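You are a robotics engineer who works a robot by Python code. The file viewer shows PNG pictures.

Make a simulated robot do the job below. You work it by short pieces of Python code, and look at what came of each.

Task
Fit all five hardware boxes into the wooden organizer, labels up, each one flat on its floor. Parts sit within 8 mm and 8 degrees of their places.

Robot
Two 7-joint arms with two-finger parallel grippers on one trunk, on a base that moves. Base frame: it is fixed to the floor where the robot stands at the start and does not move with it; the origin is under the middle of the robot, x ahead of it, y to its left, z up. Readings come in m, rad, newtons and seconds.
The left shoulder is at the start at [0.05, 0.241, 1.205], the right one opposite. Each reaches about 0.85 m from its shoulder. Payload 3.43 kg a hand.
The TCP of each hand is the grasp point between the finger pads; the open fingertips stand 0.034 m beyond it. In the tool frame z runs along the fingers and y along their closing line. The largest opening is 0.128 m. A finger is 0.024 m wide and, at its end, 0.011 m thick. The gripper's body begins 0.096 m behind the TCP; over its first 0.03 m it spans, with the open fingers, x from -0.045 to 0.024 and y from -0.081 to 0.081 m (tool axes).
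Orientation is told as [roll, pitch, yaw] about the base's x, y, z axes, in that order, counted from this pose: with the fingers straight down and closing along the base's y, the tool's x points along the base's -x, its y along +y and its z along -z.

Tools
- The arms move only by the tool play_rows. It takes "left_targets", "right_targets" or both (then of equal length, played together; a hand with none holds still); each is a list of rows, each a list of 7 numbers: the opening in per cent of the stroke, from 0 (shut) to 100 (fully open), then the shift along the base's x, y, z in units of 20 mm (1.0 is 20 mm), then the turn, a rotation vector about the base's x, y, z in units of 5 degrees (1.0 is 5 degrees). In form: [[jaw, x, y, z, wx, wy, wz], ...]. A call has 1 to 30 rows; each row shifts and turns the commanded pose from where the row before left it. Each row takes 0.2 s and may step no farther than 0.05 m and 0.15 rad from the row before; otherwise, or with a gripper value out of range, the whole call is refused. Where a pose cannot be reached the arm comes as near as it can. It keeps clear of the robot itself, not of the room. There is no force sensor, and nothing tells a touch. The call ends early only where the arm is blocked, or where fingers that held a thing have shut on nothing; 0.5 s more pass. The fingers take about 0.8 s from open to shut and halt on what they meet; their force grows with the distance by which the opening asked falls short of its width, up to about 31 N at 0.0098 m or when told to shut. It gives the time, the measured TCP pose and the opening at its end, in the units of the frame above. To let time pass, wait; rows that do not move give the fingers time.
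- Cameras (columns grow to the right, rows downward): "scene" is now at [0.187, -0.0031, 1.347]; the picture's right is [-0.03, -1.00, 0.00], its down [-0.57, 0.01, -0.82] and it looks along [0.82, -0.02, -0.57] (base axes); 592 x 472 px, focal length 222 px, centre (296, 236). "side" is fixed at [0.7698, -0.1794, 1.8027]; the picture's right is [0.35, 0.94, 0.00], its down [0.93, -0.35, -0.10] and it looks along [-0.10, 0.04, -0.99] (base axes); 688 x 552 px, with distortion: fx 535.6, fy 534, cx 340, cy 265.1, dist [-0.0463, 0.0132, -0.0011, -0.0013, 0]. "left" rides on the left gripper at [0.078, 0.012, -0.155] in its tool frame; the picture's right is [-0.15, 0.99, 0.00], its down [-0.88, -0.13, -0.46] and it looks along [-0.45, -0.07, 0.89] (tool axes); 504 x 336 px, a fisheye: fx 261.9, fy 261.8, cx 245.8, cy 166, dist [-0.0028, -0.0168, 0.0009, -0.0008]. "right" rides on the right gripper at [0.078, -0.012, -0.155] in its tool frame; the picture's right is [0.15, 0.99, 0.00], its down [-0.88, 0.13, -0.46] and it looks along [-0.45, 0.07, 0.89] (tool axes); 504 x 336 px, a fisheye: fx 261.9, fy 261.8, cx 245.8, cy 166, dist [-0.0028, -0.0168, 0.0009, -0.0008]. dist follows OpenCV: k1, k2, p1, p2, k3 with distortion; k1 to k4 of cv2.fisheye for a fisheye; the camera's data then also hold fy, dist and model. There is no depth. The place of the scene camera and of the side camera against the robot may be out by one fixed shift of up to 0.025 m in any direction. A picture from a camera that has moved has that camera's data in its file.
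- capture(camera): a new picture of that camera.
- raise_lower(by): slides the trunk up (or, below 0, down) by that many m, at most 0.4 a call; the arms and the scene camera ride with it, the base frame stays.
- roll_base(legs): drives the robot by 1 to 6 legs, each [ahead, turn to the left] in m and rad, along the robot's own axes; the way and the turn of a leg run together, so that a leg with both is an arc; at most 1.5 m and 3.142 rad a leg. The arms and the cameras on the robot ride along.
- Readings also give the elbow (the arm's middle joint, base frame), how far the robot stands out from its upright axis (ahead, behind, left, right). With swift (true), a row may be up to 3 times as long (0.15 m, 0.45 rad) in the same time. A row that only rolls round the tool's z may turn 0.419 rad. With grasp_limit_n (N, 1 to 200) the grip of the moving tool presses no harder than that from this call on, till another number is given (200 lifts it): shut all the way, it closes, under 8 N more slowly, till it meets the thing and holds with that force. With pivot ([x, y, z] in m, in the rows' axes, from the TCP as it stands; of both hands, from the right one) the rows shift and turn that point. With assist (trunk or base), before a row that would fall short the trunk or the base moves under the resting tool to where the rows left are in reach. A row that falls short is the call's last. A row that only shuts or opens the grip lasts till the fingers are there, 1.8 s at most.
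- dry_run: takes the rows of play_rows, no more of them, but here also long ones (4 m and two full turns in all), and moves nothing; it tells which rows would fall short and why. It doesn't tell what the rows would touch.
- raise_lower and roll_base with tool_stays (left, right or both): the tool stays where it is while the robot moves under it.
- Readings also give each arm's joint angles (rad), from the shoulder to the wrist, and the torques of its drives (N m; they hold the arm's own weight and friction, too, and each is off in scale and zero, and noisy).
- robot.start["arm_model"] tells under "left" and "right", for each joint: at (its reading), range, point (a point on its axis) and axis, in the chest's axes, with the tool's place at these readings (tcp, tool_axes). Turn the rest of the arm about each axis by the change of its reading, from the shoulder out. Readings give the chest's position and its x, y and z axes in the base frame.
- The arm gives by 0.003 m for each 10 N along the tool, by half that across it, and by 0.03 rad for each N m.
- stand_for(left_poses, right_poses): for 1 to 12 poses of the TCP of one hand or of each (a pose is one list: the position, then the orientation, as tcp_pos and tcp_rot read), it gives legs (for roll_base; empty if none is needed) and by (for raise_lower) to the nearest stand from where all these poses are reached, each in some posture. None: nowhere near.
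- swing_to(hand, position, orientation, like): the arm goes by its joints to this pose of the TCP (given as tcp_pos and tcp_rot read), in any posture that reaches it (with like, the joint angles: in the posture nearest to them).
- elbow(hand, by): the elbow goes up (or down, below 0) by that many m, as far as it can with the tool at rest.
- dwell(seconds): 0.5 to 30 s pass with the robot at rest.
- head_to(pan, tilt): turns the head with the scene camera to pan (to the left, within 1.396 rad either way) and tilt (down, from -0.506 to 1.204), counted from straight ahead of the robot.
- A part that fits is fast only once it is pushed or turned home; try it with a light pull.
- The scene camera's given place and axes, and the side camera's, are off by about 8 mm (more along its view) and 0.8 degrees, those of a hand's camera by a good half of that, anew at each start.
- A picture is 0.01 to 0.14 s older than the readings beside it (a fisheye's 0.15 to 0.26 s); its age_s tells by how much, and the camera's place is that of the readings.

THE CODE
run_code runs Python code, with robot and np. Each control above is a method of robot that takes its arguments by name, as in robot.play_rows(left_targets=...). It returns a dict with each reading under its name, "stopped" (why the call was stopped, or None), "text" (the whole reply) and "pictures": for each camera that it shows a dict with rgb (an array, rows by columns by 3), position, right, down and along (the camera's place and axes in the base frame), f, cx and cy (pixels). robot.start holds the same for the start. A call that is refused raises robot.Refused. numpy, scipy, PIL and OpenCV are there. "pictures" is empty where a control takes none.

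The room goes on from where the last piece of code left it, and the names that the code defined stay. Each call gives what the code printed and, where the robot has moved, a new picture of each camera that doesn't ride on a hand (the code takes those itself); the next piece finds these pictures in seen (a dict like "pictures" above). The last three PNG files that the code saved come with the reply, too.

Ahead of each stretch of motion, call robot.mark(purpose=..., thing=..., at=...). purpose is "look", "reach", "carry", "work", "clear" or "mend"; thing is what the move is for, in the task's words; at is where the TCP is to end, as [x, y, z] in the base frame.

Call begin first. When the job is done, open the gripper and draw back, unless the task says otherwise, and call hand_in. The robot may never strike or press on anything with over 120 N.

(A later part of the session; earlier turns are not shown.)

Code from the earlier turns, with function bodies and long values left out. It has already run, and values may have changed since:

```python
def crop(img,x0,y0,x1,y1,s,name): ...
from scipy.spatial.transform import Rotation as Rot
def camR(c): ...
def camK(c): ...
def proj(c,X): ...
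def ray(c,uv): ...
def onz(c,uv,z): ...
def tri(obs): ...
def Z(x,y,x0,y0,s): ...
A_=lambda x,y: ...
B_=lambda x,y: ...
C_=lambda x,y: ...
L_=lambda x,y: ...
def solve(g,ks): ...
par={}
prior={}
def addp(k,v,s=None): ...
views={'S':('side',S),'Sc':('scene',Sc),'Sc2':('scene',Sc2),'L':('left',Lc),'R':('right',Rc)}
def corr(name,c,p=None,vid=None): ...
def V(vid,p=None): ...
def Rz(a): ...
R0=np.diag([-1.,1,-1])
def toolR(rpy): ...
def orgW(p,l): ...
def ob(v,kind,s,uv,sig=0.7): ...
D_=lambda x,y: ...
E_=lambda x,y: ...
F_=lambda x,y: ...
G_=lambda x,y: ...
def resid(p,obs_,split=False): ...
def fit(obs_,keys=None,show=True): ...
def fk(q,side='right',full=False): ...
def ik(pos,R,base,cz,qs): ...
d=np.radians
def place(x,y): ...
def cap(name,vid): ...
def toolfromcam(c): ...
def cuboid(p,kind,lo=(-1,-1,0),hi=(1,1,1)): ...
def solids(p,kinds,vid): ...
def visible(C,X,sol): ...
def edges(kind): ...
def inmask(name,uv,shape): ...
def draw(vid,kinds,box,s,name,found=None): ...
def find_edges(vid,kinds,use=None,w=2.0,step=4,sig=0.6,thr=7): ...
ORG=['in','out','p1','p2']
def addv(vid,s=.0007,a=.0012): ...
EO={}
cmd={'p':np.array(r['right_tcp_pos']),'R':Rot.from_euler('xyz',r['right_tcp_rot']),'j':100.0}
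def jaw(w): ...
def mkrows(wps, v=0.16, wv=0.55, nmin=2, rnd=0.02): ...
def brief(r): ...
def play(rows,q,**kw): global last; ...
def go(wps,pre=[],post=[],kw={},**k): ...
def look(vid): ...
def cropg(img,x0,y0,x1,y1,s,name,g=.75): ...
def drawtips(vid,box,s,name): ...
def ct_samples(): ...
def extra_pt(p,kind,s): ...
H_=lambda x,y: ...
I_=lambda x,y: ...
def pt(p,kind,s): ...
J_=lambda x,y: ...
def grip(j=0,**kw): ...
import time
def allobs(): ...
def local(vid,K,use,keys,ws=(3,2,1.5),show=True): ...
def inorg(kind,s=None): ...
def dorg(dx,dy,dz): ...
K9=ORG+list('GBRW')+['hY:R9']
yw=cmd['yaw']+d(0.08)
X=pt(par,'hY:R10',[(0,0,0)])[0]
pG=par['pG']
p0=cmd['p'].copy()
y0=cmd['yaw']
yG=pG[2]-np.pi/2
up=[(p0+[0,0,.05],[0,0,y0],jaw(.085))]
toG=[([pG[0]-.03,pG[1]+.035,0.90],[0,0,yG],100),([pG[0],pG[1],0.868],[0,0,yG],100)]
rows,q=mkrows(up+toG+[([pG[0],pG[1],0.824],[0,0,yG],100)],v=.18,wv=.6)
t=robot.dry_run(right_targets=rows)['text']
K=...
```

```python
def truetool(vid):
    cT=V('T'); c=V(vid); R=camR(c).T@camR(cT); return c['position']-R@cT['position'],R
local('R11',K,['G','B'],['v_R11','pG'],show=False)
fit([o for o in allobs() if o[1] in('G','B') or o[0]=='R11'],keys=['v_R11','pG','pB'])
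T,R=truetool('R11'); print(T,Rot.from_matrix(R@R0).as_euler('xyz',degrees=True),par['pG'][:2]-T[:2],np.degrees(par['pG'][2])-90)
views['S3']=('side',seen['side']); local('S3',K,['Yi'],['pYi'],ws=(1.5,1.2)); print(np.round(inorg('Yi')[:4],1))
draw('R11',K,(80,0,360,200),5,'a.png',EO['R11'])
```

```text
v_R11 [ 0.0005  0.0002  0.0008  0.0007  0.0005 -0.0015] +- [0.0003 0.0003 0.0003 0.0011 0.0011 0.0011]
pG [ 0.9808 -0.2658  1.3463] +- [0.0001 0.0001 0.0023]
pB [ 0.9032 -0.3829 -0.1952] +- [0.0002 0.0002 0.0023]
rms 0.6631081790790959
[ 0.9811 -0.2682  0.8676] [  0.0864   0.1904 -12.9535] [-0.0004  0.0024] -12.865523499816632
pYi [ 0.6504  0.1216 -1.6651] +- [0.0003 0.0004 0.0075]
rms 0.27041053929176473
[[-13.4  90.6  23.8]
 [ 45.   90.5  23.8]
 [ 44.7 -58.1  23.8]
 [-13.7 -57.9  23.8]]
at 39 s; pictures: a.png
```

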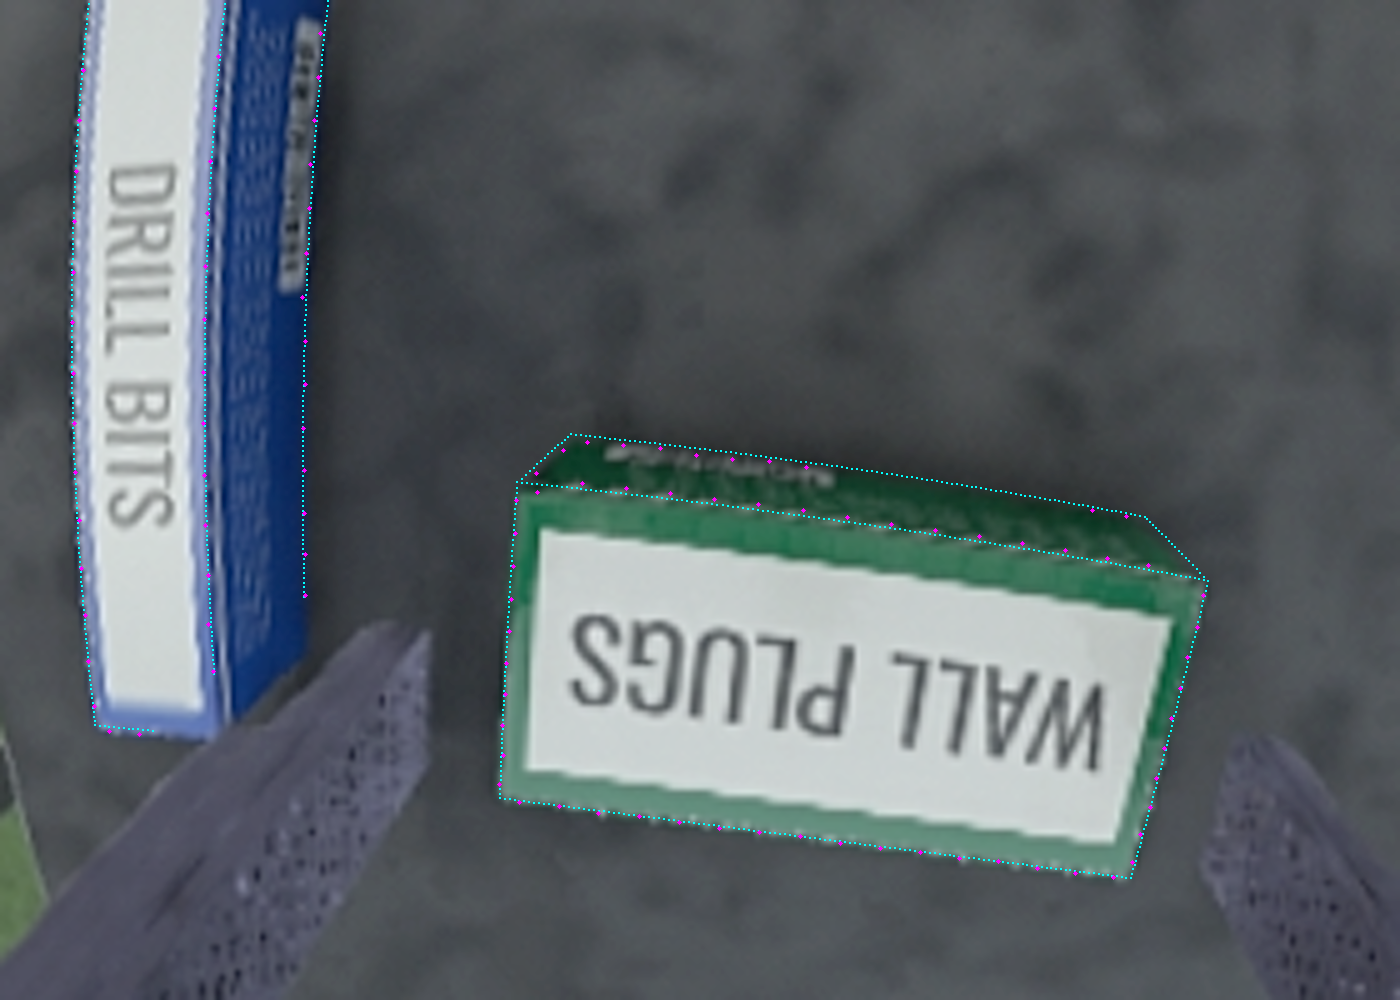

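```python
p0=cmd['p'].copy(); yw=cmd['yaw']+d(.1); e=np.array([-0.0004,0.0024,0])
r=go([(p0+e+[0,0,-.014],[0,0,yw],100),(p0+e+[0,0,-.0435],[0,0,yw],100)],v=0.05,rnd=.004)
if abs(r['right_tcp_pos'][2]-cmd['p'][2])<0.004: grip(0)
look('R12'); addp('hG',[0,0,-.015,0,0,np.pi/2],[.003,.0004,.002,.005,.005,.008])
K=ORG+['Yi']+list('BRW')+['hG:R12']; draw('R12',K,(0,0,504,280),3,'a.png')
```

```text
stopped None t 40.1 pos [0.9798, -0.2663, 0.8245] rot [  0.06   0.   -12.95] w 0.1259 q [0.956, 1.292, -1.339, 0.508, -1.326, 1.255, -2.794] tau [5.91, 10.02, 1.44, -1.3, 0.03, -0.02, 0.09] elbow [0.6926, -0.2789, 1.1467] chest [0.176, -0.089, 1.2057]
  cmd [ 0.9804 -0.2634  0.8245] [  0.     0.   -12.91]
stopped None t 41.2 pos [0.9798, -0.266, 0.8246] rot [  0.06   0.   -12.95] w 0.1155 q [0.956, 1.293, -1.339, 0.51, -1.326, 1.255, -2.794] tau [5.8, 9.73, 1.41, -1.99, 0.02, 0.01, -0.01] elbow [0.6926, -0.2789, 1.1467] chest [0.1759, -0.0889, 1.2057]
  cmd [ 0.9804 -0.2634  0.8245] [  0.     0.   -12.91]
at 41 s; pictures: scene, side, a.png
```

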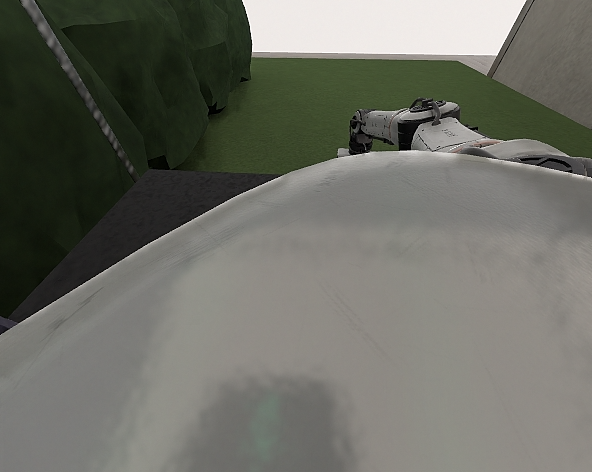

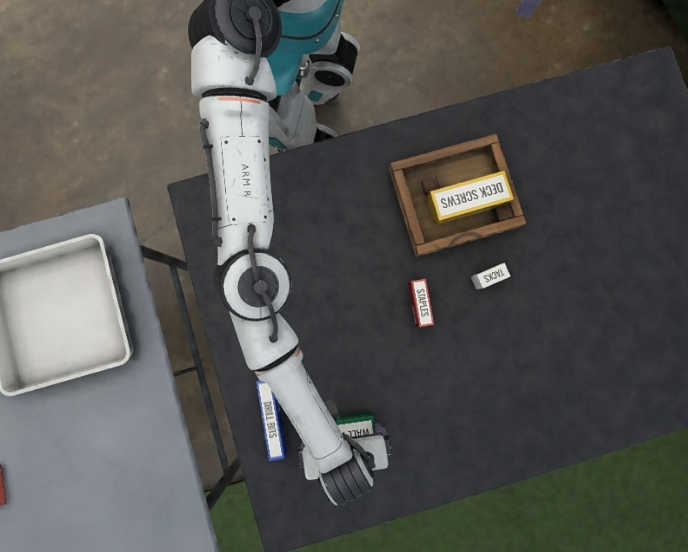

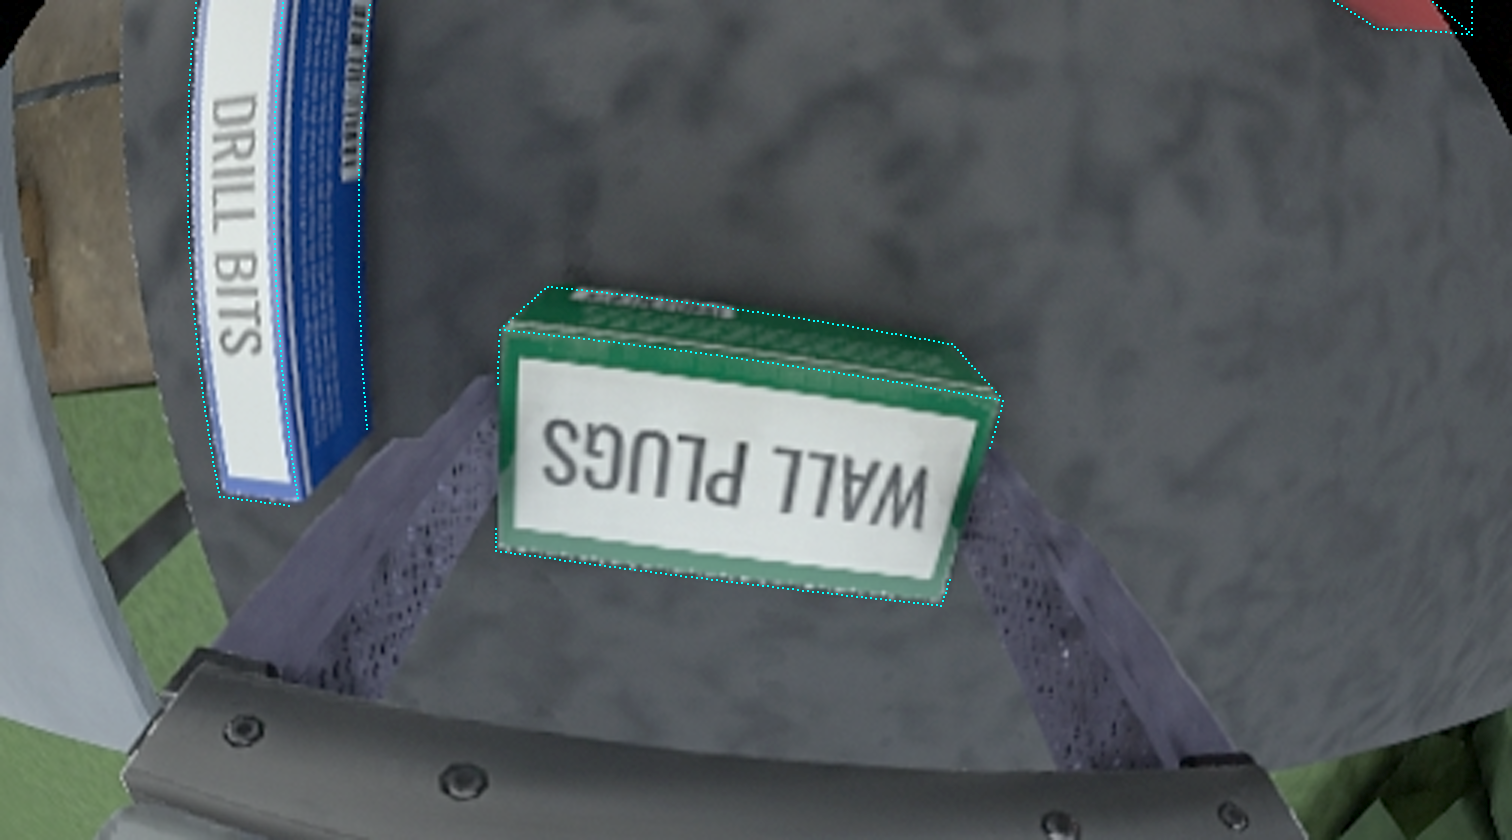

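```python
oy=par['org'][2]; off=np.array([-.0015,.002]); xy=place(-.0455,.030); xh=place(-.0455-.007,.030)+off
robot.mark(purpose="carry",thing="wall plugs box",at=[float(xy[0]),float(xy[1]),0.848])
p0=cmd['p'].copy(); y0=cmd['yaw']
r=go([(p0+[-.01,.005,.085],[0,0,y0],0),([*xh,0.928],[0,0,oy],0),([*xh,0.882],[0,0,oy],0)],v=0.15,wv=.6,rnd=.012)
look('R13'); K=ORG+['Yi']+list('BRW')+['hG:R13']
local('R13',K,ORG+['Yi','hG:R13'],['v_R13','hG','pYi'])
X=inorg('hG:R13'); print(np.round(X,1),X[:4].mean(0)); print(np.round(inorg('Yi')[4:],1))
draw('R13',K,(110,40,400,260),5,'a.png',EO['R13'])
```

```text
stopped None t 46.6 pos [0.5818, 0.1406, 0.8817] rot [ 0.11  0.34 -5.39] w 0.1156 q [1.162, 0.824, -1.353, 1.916, -1.854, 1.58, -1.023] tau [10.22, 1.99, 4.07, 1.42, 0.08, -0.01, 0.03] elbow [0.696, -0.1388, 1.123] chest [0.176, -0.0889, 1.2059]
  cmd [0.5823 0.1435 0.882 ] [ 0.    0.   -5.28]
v_R13 [ 0.0012 -0.0001  0.0041 -0.0004 -0.0036 -0.0003] +- [0.0003 0.0003 0.0003 0.0011 0.001  0.001 ]
hG [-0.0006  0.0001 -0.017  -0.0007 -0.0025  1.5723] +- [0.0001 0.0002 0.0003 0.0045 0.0032 0.0026]
pYi [ 0.6495  0.121  -1.663 ] +- [0.0003 0.0004 0.0056]
rms 0.660185365943663
[[-25.  -29.8  59.4]
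 [-83.6 -29.6  59.5]
 [-83.3  88.3  59.4]
 [-24.8  88.1  59.3]
 [-25.  -29.7 107.9]
 [-83.5 -29.6 108. ]
 [-83.2  88.3 107.9]
 [-24.7  88.2 107.8]] [-54.1686  29.2529  59.4433]
[[-14.4  90.   71.4]
 [ 44.   90.   71.4]
 [ 44.  -58.6  71.4]
 [-14.4 -58.6  71.4]]
at 47 s; pictures: scene, side, a.png
```

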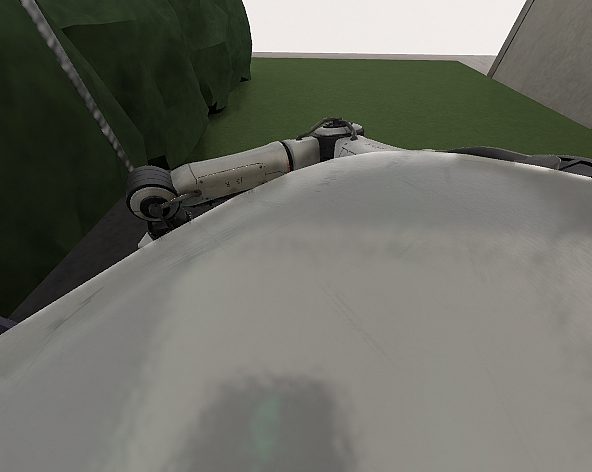

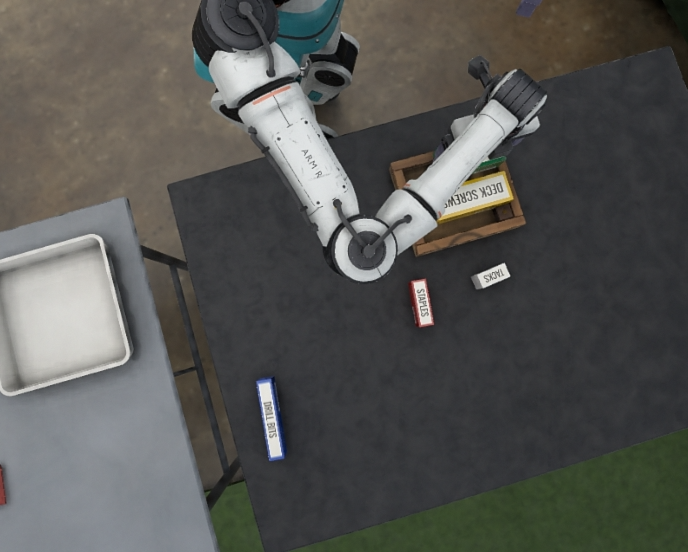

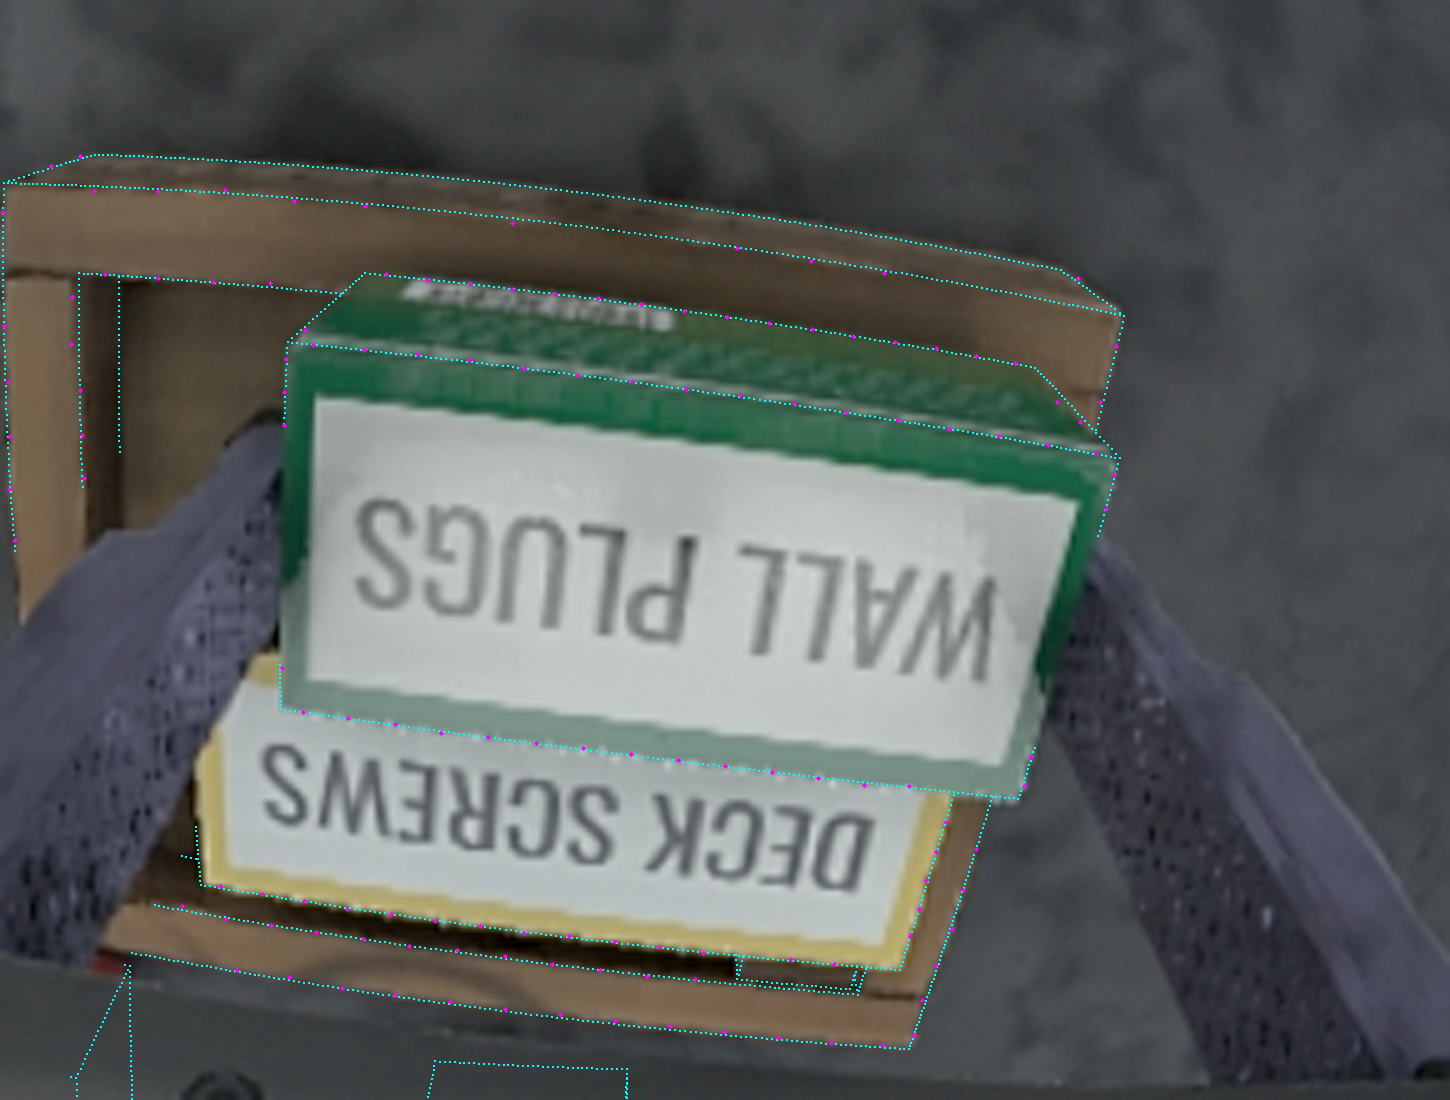

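```python
K13=K
local('R12',ORG+['Yi']+list('BRW')+['hG:R12'],['B','hG:R12'],['v_R12'])
fit(allobs())
X=inorg('hG:R13'); print(np.round(X,1),X[:4].mean(0)); print(np.round(inorg('Yi')[4:],1)); print(inorg('hY:R10')[:4].mean(0))
cropg(views['R13'][1]['rgb'],90,50,360,260,5,'a.png',.6)
draw('R13',K,(90,50,360,260),5,'b.png',EO['R13'])
```

```text
v_R12 [ 0.0005 -0.0008  0.0007 -0.0009 -0.0005 -0.0004] +- [0.0004 0.0004 0.0005 0.0011 0.0011 0.0011]
rms 0.783507082987242
c_side [-0.0055  0.0065 -0.0183  0.0069  0.0046 -0.0104] +- [0.0032 0.0034 0.0012 0.0032 0.0031 0.001 ]
c_scene [ 0.0065 -0.0008  0.0098 -0.0127  0.0091  0.0111] +- [0.0033 0.0026 0.0013 0.0018 0.0017 0.0011]
s_scene [-0.0027 -0.0128 -0.0043] +- [0.0024 0.0034 0.0025]
c_left [0.0024 0.0025 0.0091 0.0044 0.0028 0.0078] +- [0.0022 0.0024 0.0022 0.0054 0.0047 0.0035]
c_right [ 0.0004 -0.0013  0.0012 -0.004  -0.0006 -0.0045] +- [0.0003 0.0004 0.0007 0.0012 0.0012 0.001 ]
zt [0.7608] +- [0.0008]
org [ 0.633   0.1068 -0.0906] +- [0.0003 0.0003 0.0012]
orgd [0.1517 0.1817 0.0173 0.0438 0.0231] +- [0.0002 0.0003 0.0001 0.0004 0.0004]
post [ 0.0276  0.0451 -0.0309 -0.0456  0.0598  0.0745] +- [0.0003 0.0006 0.0003 0.0003 0.0004 0.0002]
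pY [ 0.8269 -0.2001 -0.3949] +- [0.0004 0.0003 0.0021]
dY [0.1486 0.0584 0.0475] +- [0.0003 0.0001 0.0004]
pG [ 0.9808 -0.2657  1.3462] +- [0.0005 0.0004 0.0025]
dG [0.1176 0.059  0.0485] +- [0.0002 0.0002 0.0003]
pB [ 0.9031 -0.3828 -0.1939] +- [0.0005 0.0005 0.0022]
dB [0.1488 0.0279 0.0482] +- [0.0004 0.0002 0.0003]
pR [ 0.8036 -0.0391 -0.2092] +- [0.0003 0.0003 0.003 ]
dR [0.0874 0.0277 0.049 ] +- [0.0002 0.0002 0.0003]
pW [0.8054 0.1066 1.5967] +- [0.0004 0.0004 0.0045]
dW [0.0581 0.0281 0.0479] +- [0.0002 0.0002 0.0003]
tnr [ 0.3943 -0.4198] +- [0.0016 0.0018]
tnl [0.4946 0.6645] +- [0.002  0.0027]
v_R3 [-0.0006  0.0005 -0.0011  0.0002  0.0012  0.0004] +- [0.0005 0.0005 0.0005 0.001  0.001  0.0009]
v_Sc3 [-0.0006  0.      0.0016 -0.0003 -0.0021 -0.0005] +- [0.0017 0.0015 0.0014 0.0016 0.0016 0.0014]
v_R4 [-0.001   0.0006 -0.0012  0.0015  0.0016  0.0022] +- [0.0004 0.0004 0.0004 0.001  0.001  0.0008]
fing [0.0115 0.001  0.0335] +- [0.0002 0.0003 0.0005]
v_R5 [-0.0006 -0.0004 -0.0001 -0.0002  0.0004 -0.0003] +- [0.0005 0.0004 0.0006 0.0012 0.0011 0.0012]
pY2 [ 0.8436 -0.2281 -0.36  ] +- [0.0005 0.0004 0.0022]
v_R6 [ 0.0003 -0.0001 -0.0005 -0.0009 -0.0001 -0.0005] +- [0.0004 0.0004 0.0003 0.001  0.0011 0.0008]
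v_R7 [ 0.0008 -0.0005 -0.0001 -0.0003 -0.0002 -0.0008] +- [0.0004 0.0004 0.0003 0.001  0.0011 0.0009]
v_R8 [-0.0009  0.0007 -0.0009  0.0008  0.0005  0.0031] +- [0.0004 0.0004 0.0003 0.0011 0.0011 0.0009]
hY [-0.0001 -0.0002 -0.0159 -0.0008 -0.0038  0.0022] +- [0.0006 0.0002 0.0008 0.0036 0.0044 0.0015]
v_R9 [-0.0007  0.0009  0.0011 -0.0004  0.0003 -0.0015] +- [0.0004 0.0004 0.0003 0.0011 0.001  0.0009]
v_R10 [ 0.0003 -0.0009  0.0002 -0.0009  0.0003 -0.0018] +- [0.0004 0.0004 0.0003 0.0011 0.001  0.0009]
pYi [ 0.6497  0.1214 -1.6632] +- [0.0004 0.0004 0.0047]
v_R11 [ 0.0004  0.0003  0.0001  0.0007  0.0007 -0.0011] +- [0.0004 0.0004 0.0004 0.0011 0.0011 0.0011]
v_R12 [ 0.0004 -0.0006  0.0003 -0.0006 -0.0003 -0.    ] +- [0.0005 0.0005 0.0005 0.0011 0.0011 0.0011]
hG [-0.0003  0.     -0.0167  0.0014 -0.0041  1.5726] +- [0.0003 0.0002 0.0008 0.0041 0.0029 0.0023]
v_R13 [ 0.001   0.      0.0029 -0.0004 -0.0028  0.0002] +- [0.0004 0.0004 0.0004 0.0011 0.0011 0.001 ]
rms 0.600662199008258
[[-24.5 -29.4  59.1]
 [-83.5 -29.2  59.1]
 [-83.1  88.4  59.2]
 [-24.2  88.2  59.2]
 [-24.5 -29.4 107.6]
 [-83.5 -29.2 107.6]
 [-83.1  88.4 107.8]
 [-24.1  88.2 107.7]] [-53.8366  29.5291  59.1565]
[[-13.7  90.4  70.6]
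 [ 44.6  90.3  70.6]
 [ 44.4 -58.3  70.6]
 [-14.  -58.1  70.6]]
[15.6992 14.5457 23.2573]
at 47 s; pictures: a.png, b.png
```

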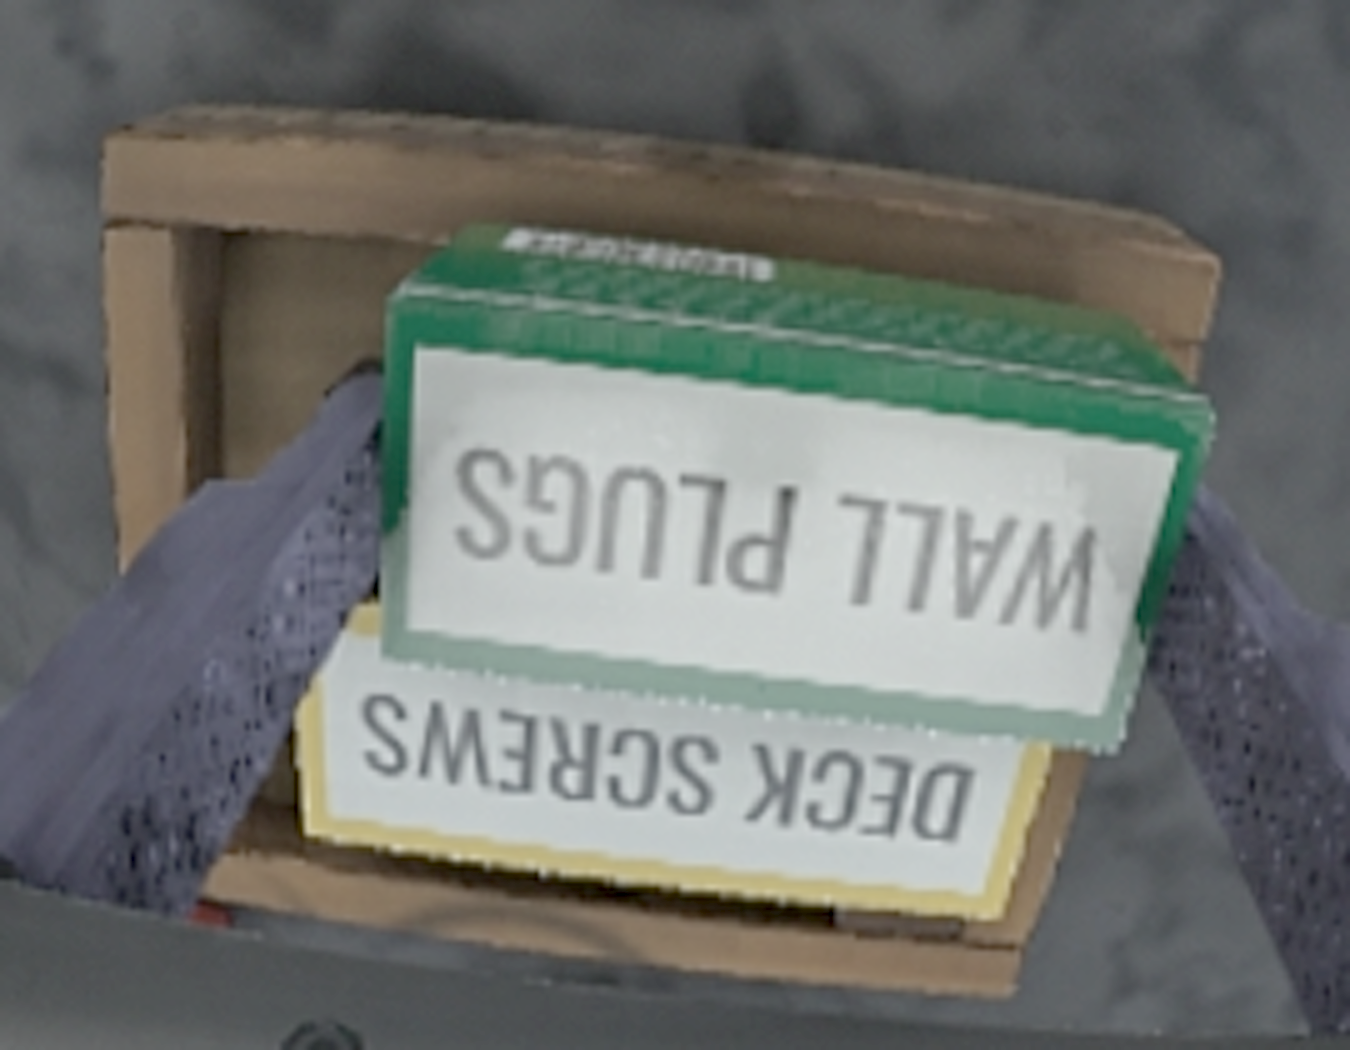

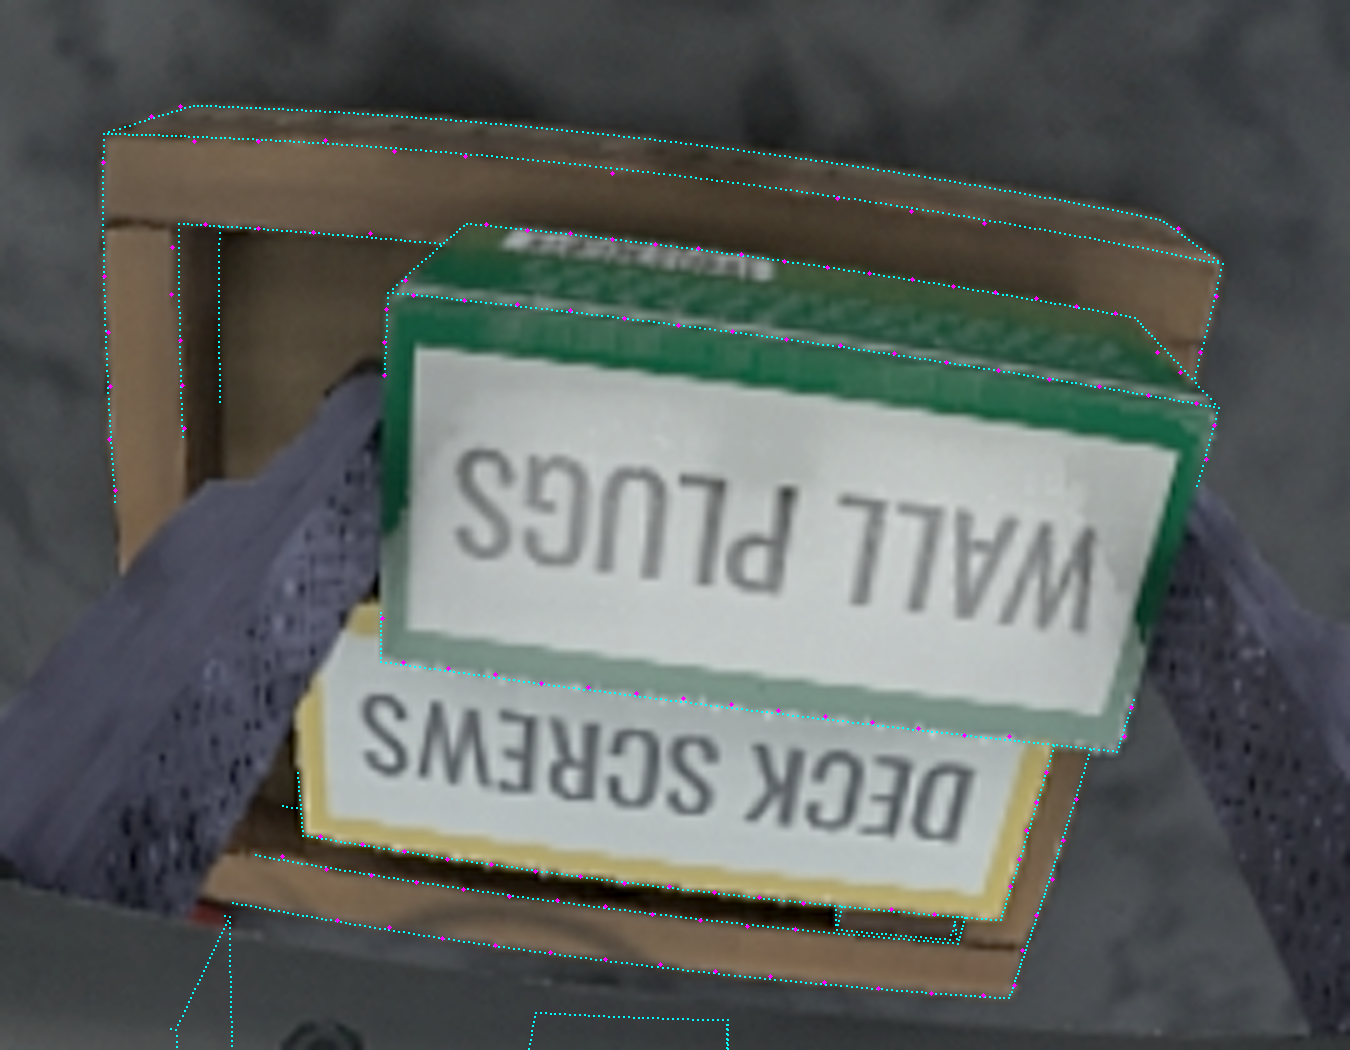

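```python
def addv(vid,s=.0012,a=.0018): addp('v_'+vid,[0]*6,[s]*3+[a]*3)
p0=cmd['p'].copy(); yw=cmd['yaw']+d(0.12)
r=go([(p0+dorg(8.9,0.1,-10),[0,0,yw],0)],v=0.03)
look('R14'); K=ORG+['Yi']+list('BRW')+['hG:R14']
local('R14',K,ORG+['Yi','hG:R14'],['v_R14','hG'])
X=inorg('hG:R14'); print(np.round(X[:4],1),X[:4].mean(0))
cropg(views['R14'][1]['rgb'],90,40,360,260,5,'a.png',.6)
draw('R14',K,(90,40,360,260),5,'b.png',EO['R14'])
```

```text
stopped None t 47.8 pos [0.5897, 0.1396, 0.8731] rot [ 0.06 -0.11 -5.21] w 0.1156 q [1.15, 0.831, -1.361, 1.895, -1.871, 1.56, -1.049] tau [10.57, 1.83, 3.75, 0.81, 0.0, -0.03, 0.02] elbow [0.6978, -0.1398, 1.1171] chest [0.176, -0.0889, 1.2059]
  cmd [0.5912 0.1428 0.872 ] [ 0.    0.   -5.16]
v_R14 [ 0.0007 -0.0003 -0.0017  0.0005  0.0014 -0.0014] +- [0.0004 0.0005 0.0003 0.0015 0.0015 0.0012]
hG [-0.0004  0.0002 -0.0171  0.0017  0.0027  1.5718] +- [0.0002 0.0002 0.0004 0.0044 0.0041 0.0028]
rms 0.6395523866660654
[[-16.5 -28.6  44.5]
 [-75.5 -28.4  44.5]
 [-75.1  89.2  44.7]
 [-16.1  89.   44.6]] [-45.7704  30.2638  44.5809]
at 48 s; pictures: scene, side, a.png, b.png
```

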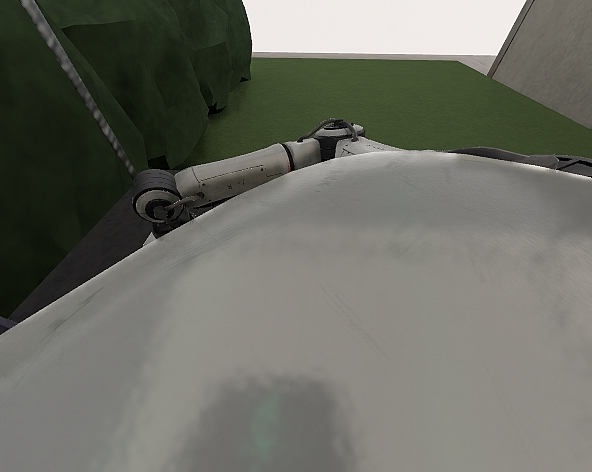

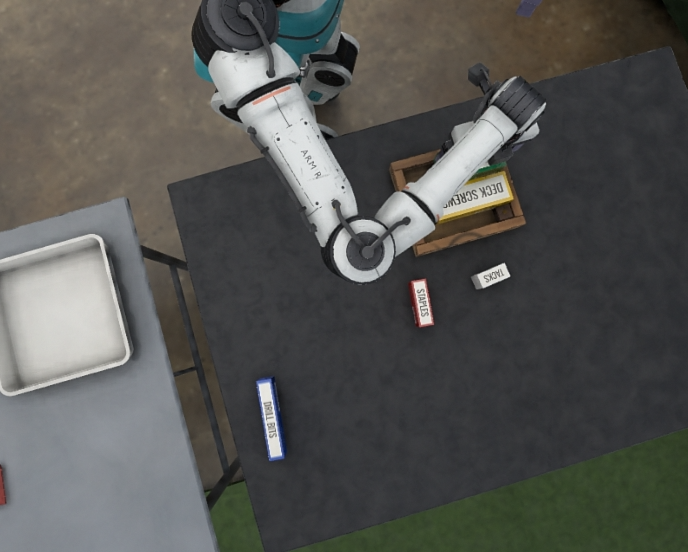

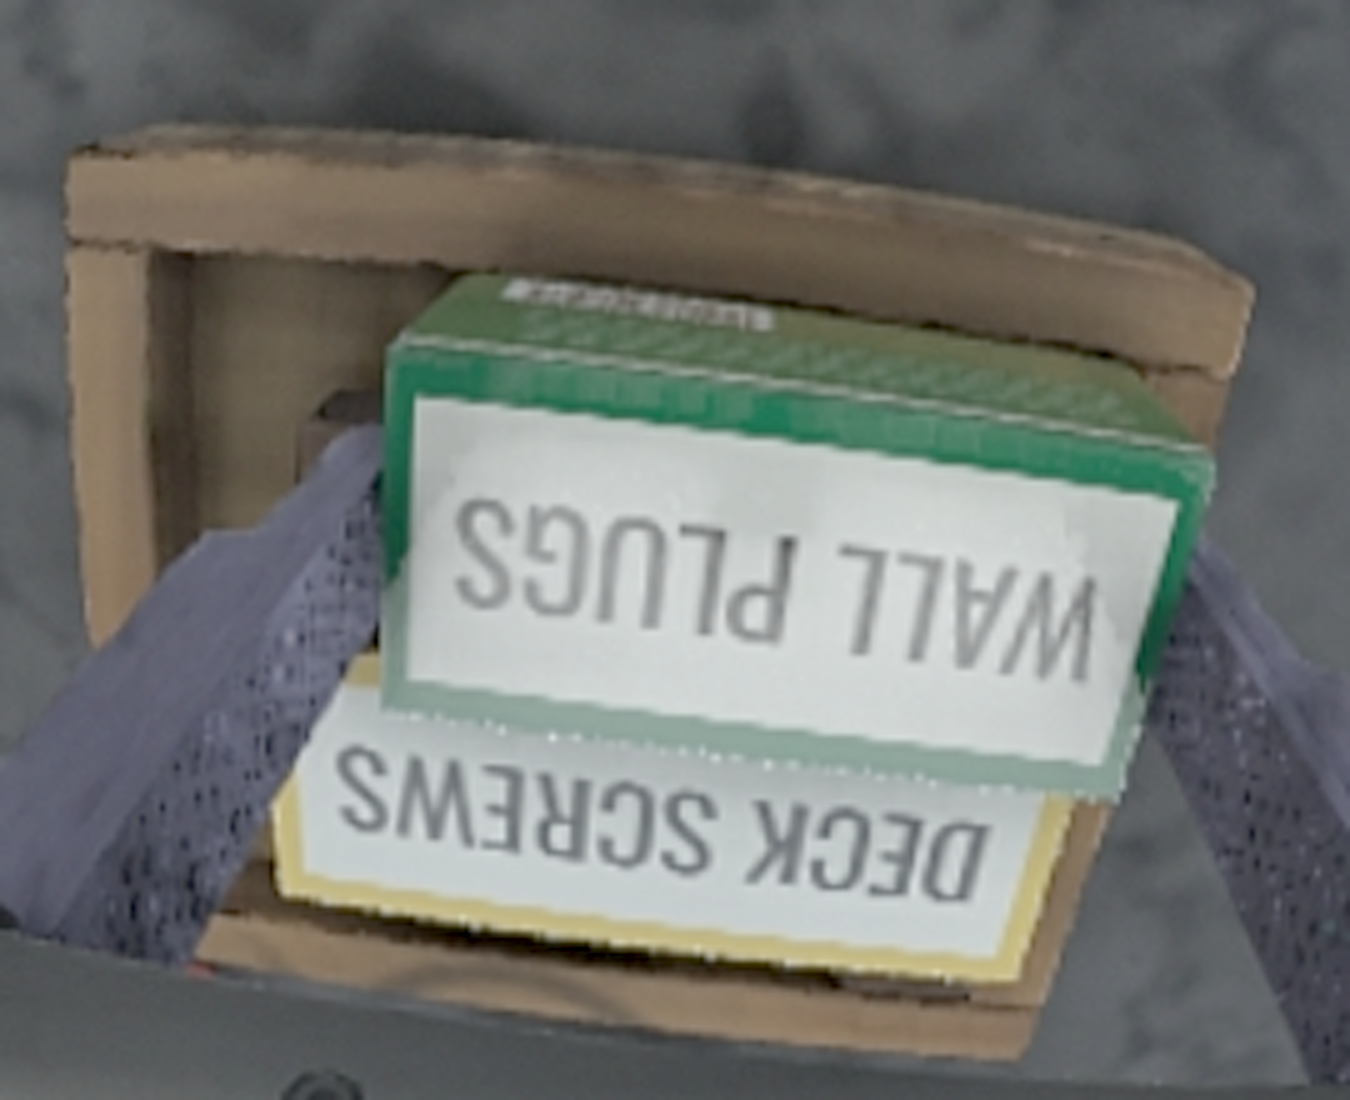

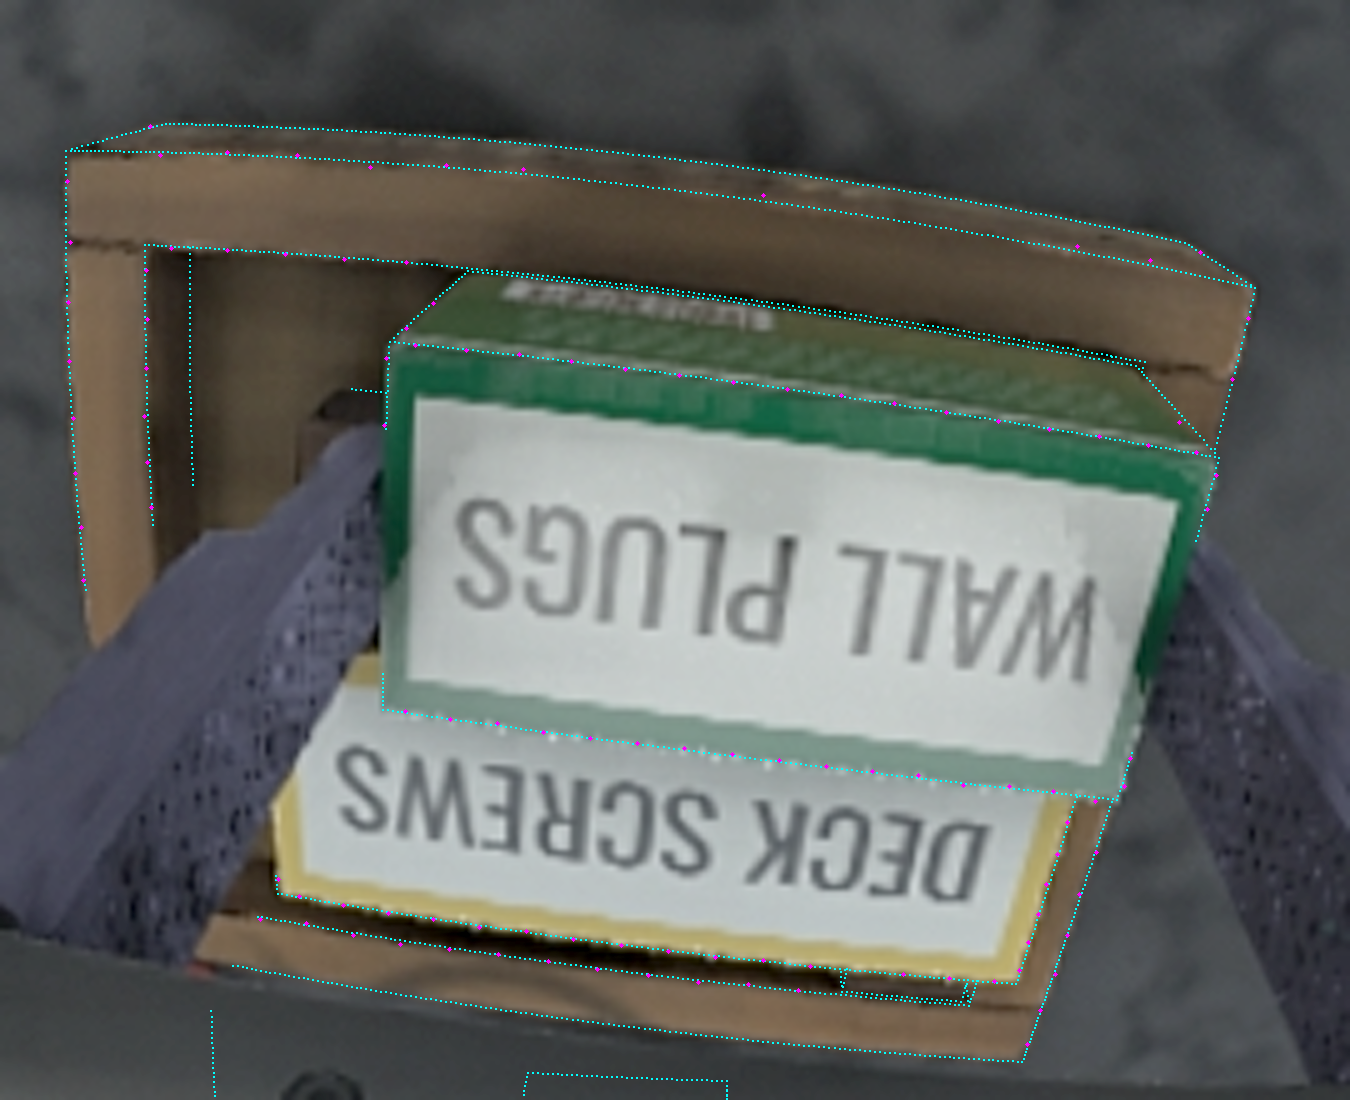

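```python
old=views['R14'][1]; look('R14'); new=views['R14'][1]; print(old['position'],new['position'],old['age_s'],new['age_s'])
local('R14',K,ORG+['Yi','hG:R14'],['v_R14','hG'])
X=inorg('hG:R14'); print(np.round(X[:4],1),X[:4].mean(0))
```

```text
[0.5104 0.1364 1.028 ] [0.5104 0.1364 1.028 ] 0.248 0.248
v_R14 [ 0.0007 -0.0003 -0.0017  0.0005  0.0013 -0.0016] +- [0.0004 0.0005 0.0003 0.0015 0.0015 0.0012]
hG [-0.0003  0.0002 -0.0172  0.0022  0.0022  1.5721] +- [0.0002 0.0002 0.0004 0.0043 0.004  0.0027]
rms 0.6391061751072481
[[-16.4 -28.6  44.4]
 [-75.4 -28.4  44.4]
 [-75.   89.2  44.6]
 [-16.   89.   44.6]] [-45.7073  30.3237  44.5201]
at 48 s; pictures: none, as the robot has not moved
```

```python
def meas(vid,k,placed,others,show=False):
    time.sleep(0.3); look(vid); h='h%s:%s'%(k,vid); K=ORG+placed+others+[h]
    local(vid,K,ORG+placed+[h],['v_'+vid,'h'+k],show=show)
    X=inorg(h); print(vid,'bottom',np.round(X[:4],1).tolist(),'mean',X[:4].mean(0),'n',sum(len(o[2]) for o in EO[vid]),'rms',np.sqrt(np.mean(resid(par,EO[vid])**2)).round(2),'v',par['v_'+vid],'h',par['h'+k])
    return X,K
p0=cmd['p'].copy(); yw=cmd['yaw']+d(0.15)
r=go([(p0+dorg(.9,-.6,0),[0,0,yw],0),(p0+dorg(.9,-.6,-7),[0,0,yw],0)],v=0.02,rnd=.0005)
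X,K=meas('R15','G',['Yi'],list('BRW'))
zb=X[:4,2].mean()
if zb<40.5:
    r=go([(cmd['p']+dorg(0,.5,23.0-zb),[0,0,yw],0)],v=0.03)
    X,K=meas('R16','G',['Yi'],list('BRW')); vid='R16'
else: vid='R15'
draw(vid,K,(80,40,370,260),4,'b.png',EO[vid])
```

```text
stopped None t 48.9 pos [0.5901, 0.1397, 0.8641] rot [ 0.   -0.29 -4.81] w 0.1156 q [1.138, 0.831, -1.37, 1.887, -1.885, 1.545, -1.063] tau [10.09, 1.24, 3.96, 1.18, 0.07, -0.07, -0.02] elbow [0.6971, -0.1421, 1.115] chest [0.176, -0.0889, 1.2059]
  cmd [0.592  0.1421 0.865 ] [ 0.    0.   -5.01]
R15 bottom [[-13.3, -29.4, 37.8], [-72.2, -29.9, 37.6], [-73.1, 87.7, 37.7], [-14.1, 88.2, 37.9]] mean [-43.1771  29.141   37.729 ] n 113 rms 0.76 v [ 0.0002 -0.0006  0.0001 -0.0003 -0.0011 -0.0009] h [-0.     -0.0001 -0.018   0.0005  0.0003  1.5731]
stopped None t 50.0 pos [0.5914, 0.1391, 0.8484] rot [ 0.   -0.29 -4.81] w 0.1156 q [1.114, 0.822, -1.382, 1.868, -1.911, 1.517, -1.07] tau [10.94, 1.59, 3.92, 0.88, 0.11, 0.02, -0.06] elbow [0.6942, -0.1394, 1.1076] chest [0.176, -0.0889, 1.2059]
  cmd [0.592  0.1426 0.8503] [ 0.    0.   -5.01]
R16 bottom [[-14.0, -28.5, 25.3], [-72.9, -28.7, 25.0], [-73.2, 88.9, 24.6], [-14.2, 89.1, 24.9]] mean [-43.5581  30.1926  24.9499] n 116 rms 0.79 v [ 0.0002 -0.0002 -0.0001 -0.0001  0.0007 -0.0043] h [-0.0004 -0.     -0.0162 -0.0006 -0.0055  1.5714]
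at 50 s; pictures: scene, side, b.png
```

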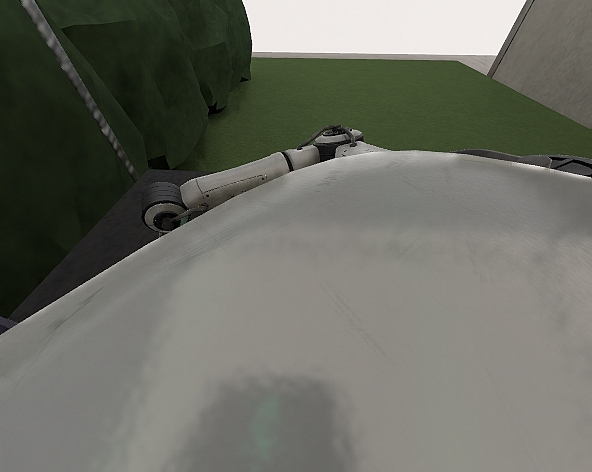

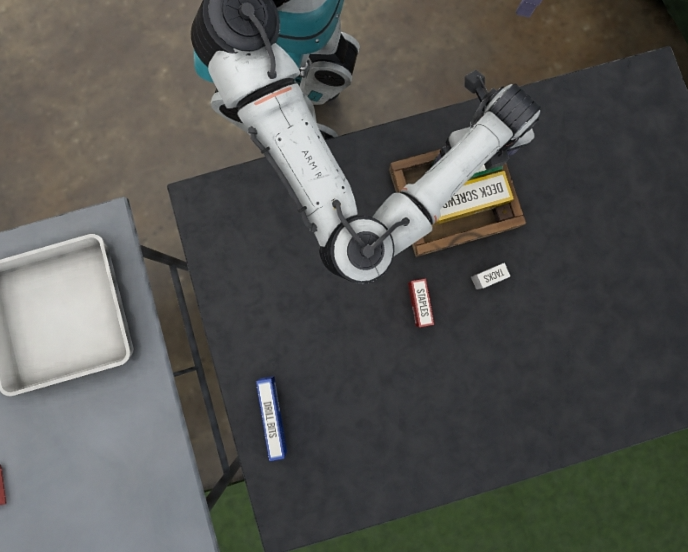

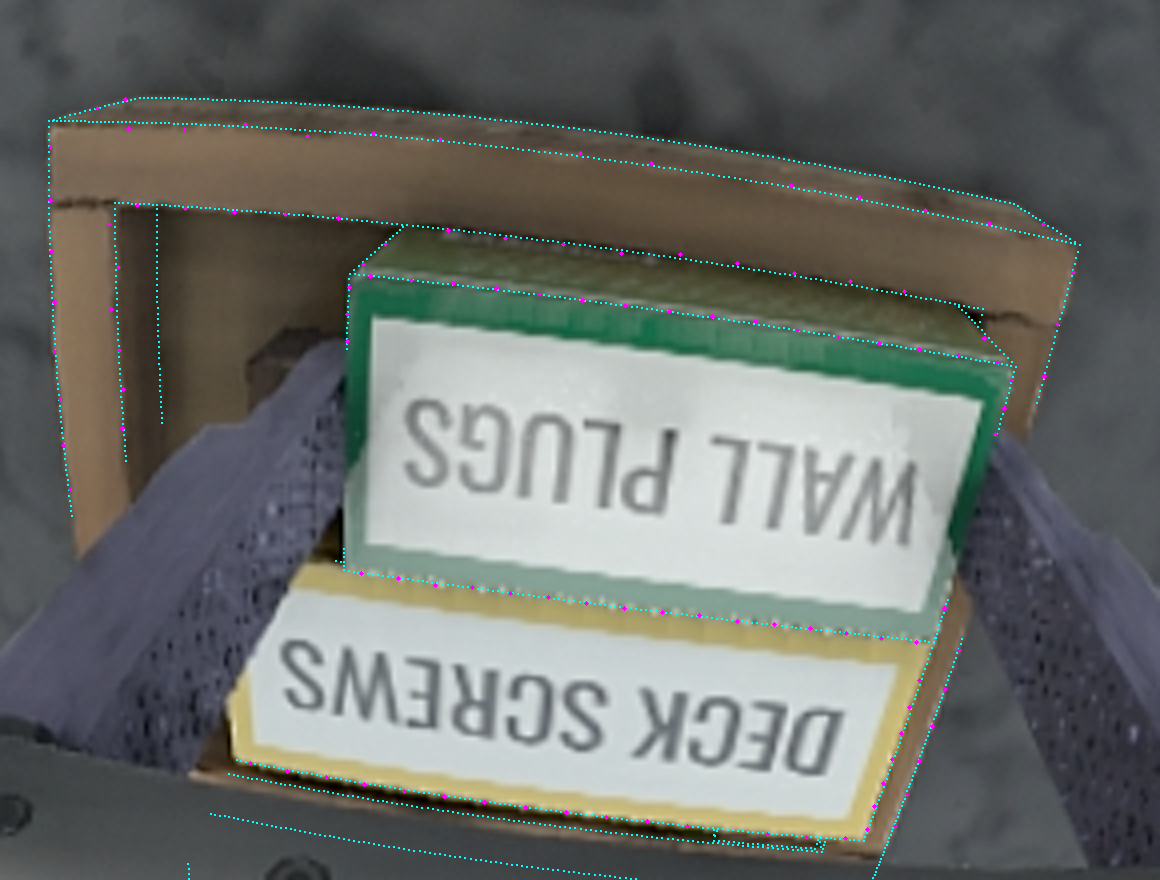

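```python
X=pt(par,'hG:R16',[(0,0,0)])[0]; addp('pGi',[X[0]-.0005,X[1],par['org'][2]+np.pi/2],[.005,.005,.03])
y0=cmd['yaw']; go([(cmd['p']+dorg(-.7,0,-1.6),[0,0,y0],0)],v=.02,nmin=1)
p0=cmd['p'].copy(); pR=par['pR']; yR=pR[2]-np.pi/2
up=[(p0+[0,0,.05],[0,0,y0],100)]
robot.mark(purpose="clear",thing="wall plugs box",at=[float(v) for v in up[0][0]])
cmd['j']=100; go(up,pre=[[100,0,0,0,0,0,0]],v=.12)
look('R17')
robot.mark(purpose="reach",thing="staples box",at=[float(pR[0]),float(pR[1]),0.825])
off=np.array([0,.002])
go([([pR[0]-.02,pR[1]+.02,0.895],[0,0,yR],jaw(.114)),([*(pR[:2]+off),0.866],[0,0,yR],jaw(.112))],v=.16,wv=.65)
time.sleep(.3); look('R18')
K=ORG+['Yi','Gi']+list('BRW')
local('R17',K,ORG+['Yi','Gi'],['v_R17','pYi','pGi']); print(np.round(inorg('Yi')[4:],1),np.round(inorg('Gi')[4:],1))
draw('R17',K,(80,40,370,260),4,'a.png',EO['R17']); draw('R18',K,(0,0,504,280),3,'b.png')
```

```text
stopped None t 50.7 pos [0.5917, 0.1408, 0.8479] rot [-0.06 -0.17 -4.93] w 0.1156 q [1.114, 0.822, -1.384, 1.864, -1.913, 1.513, -1.072] tau [10.43, 0.91, 3.53, 1.26, -0.01, -0.03, -0.04] elbow [0.6942, -0.1394, 1.1076] chest [0.176, -0.0889, 1.2059]
  cmd [0.5913 0.1427 0.8487] [ 0.    0.   -5.01]
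stopped None t 52.6 pos [0.5901, 0.141, 0.8991] rot [-0.06 -0.17 -4.93] w 0.1283 q [1.19, 0.838, -1.33, 1.918, -1.826, 1.613, -1.049] tau [10.74, 0.87, 3.86, 1.13, 0.12, 0.1, 0.02] elbow [0.6983, -0.1388, 1.1285] chest [0.1759, -0.0889, 1.2059]
  cmd [0.5913 0.1427 0.8987] [ 0.    0.   -5.01]
stopped None t 56.5 pos [0.8041, -0.0401, 0.8653] rot [   0.11    0.06 -101.99] w 0.111 q [0.958, 1.403, -1.203, 1.674, -1.695, 1.344, -0.133] tau [6.96, 6.67, 3.91, -0.11, 0.04, 0.02, -0.07] elbow [0.6861, -0.3097, 1.1721] chest [0.176, -0.0889, 1.2059]
  cmd [ 0.8036 -0.0371  0.866 ] [   0.      0.   -101.99]
v_R17 [ 0.0004 -0.0005 -0.0034  0.0005 -0.0007 -0.0013] +- [0.0004 0.0005 0.0003 0.0015 0.0014 0.0012]
pYi [ 0.6498  0.1211 -1.6595] +- [0.0003 0.0003 0.0051]
pGi [0.5904 0.1406 1.4808] +- [0.0002 0.0002 0.0042]
rms 0.6807775942404956
[[-13.9  90.1  70.6]
 [ 44.5  90.2  70.6]
 [ 44.8 -58.4  70.6]
 [-13.6 -58.5  70.6]] [[-16.  -29.   71.6]
 [-75.  -29.   71.6]
 [-75.1  88.6  71.6]
 [-16.1  88.6  71.6]]
at 57 s; pictures: scene, side, a.png, b.png
```

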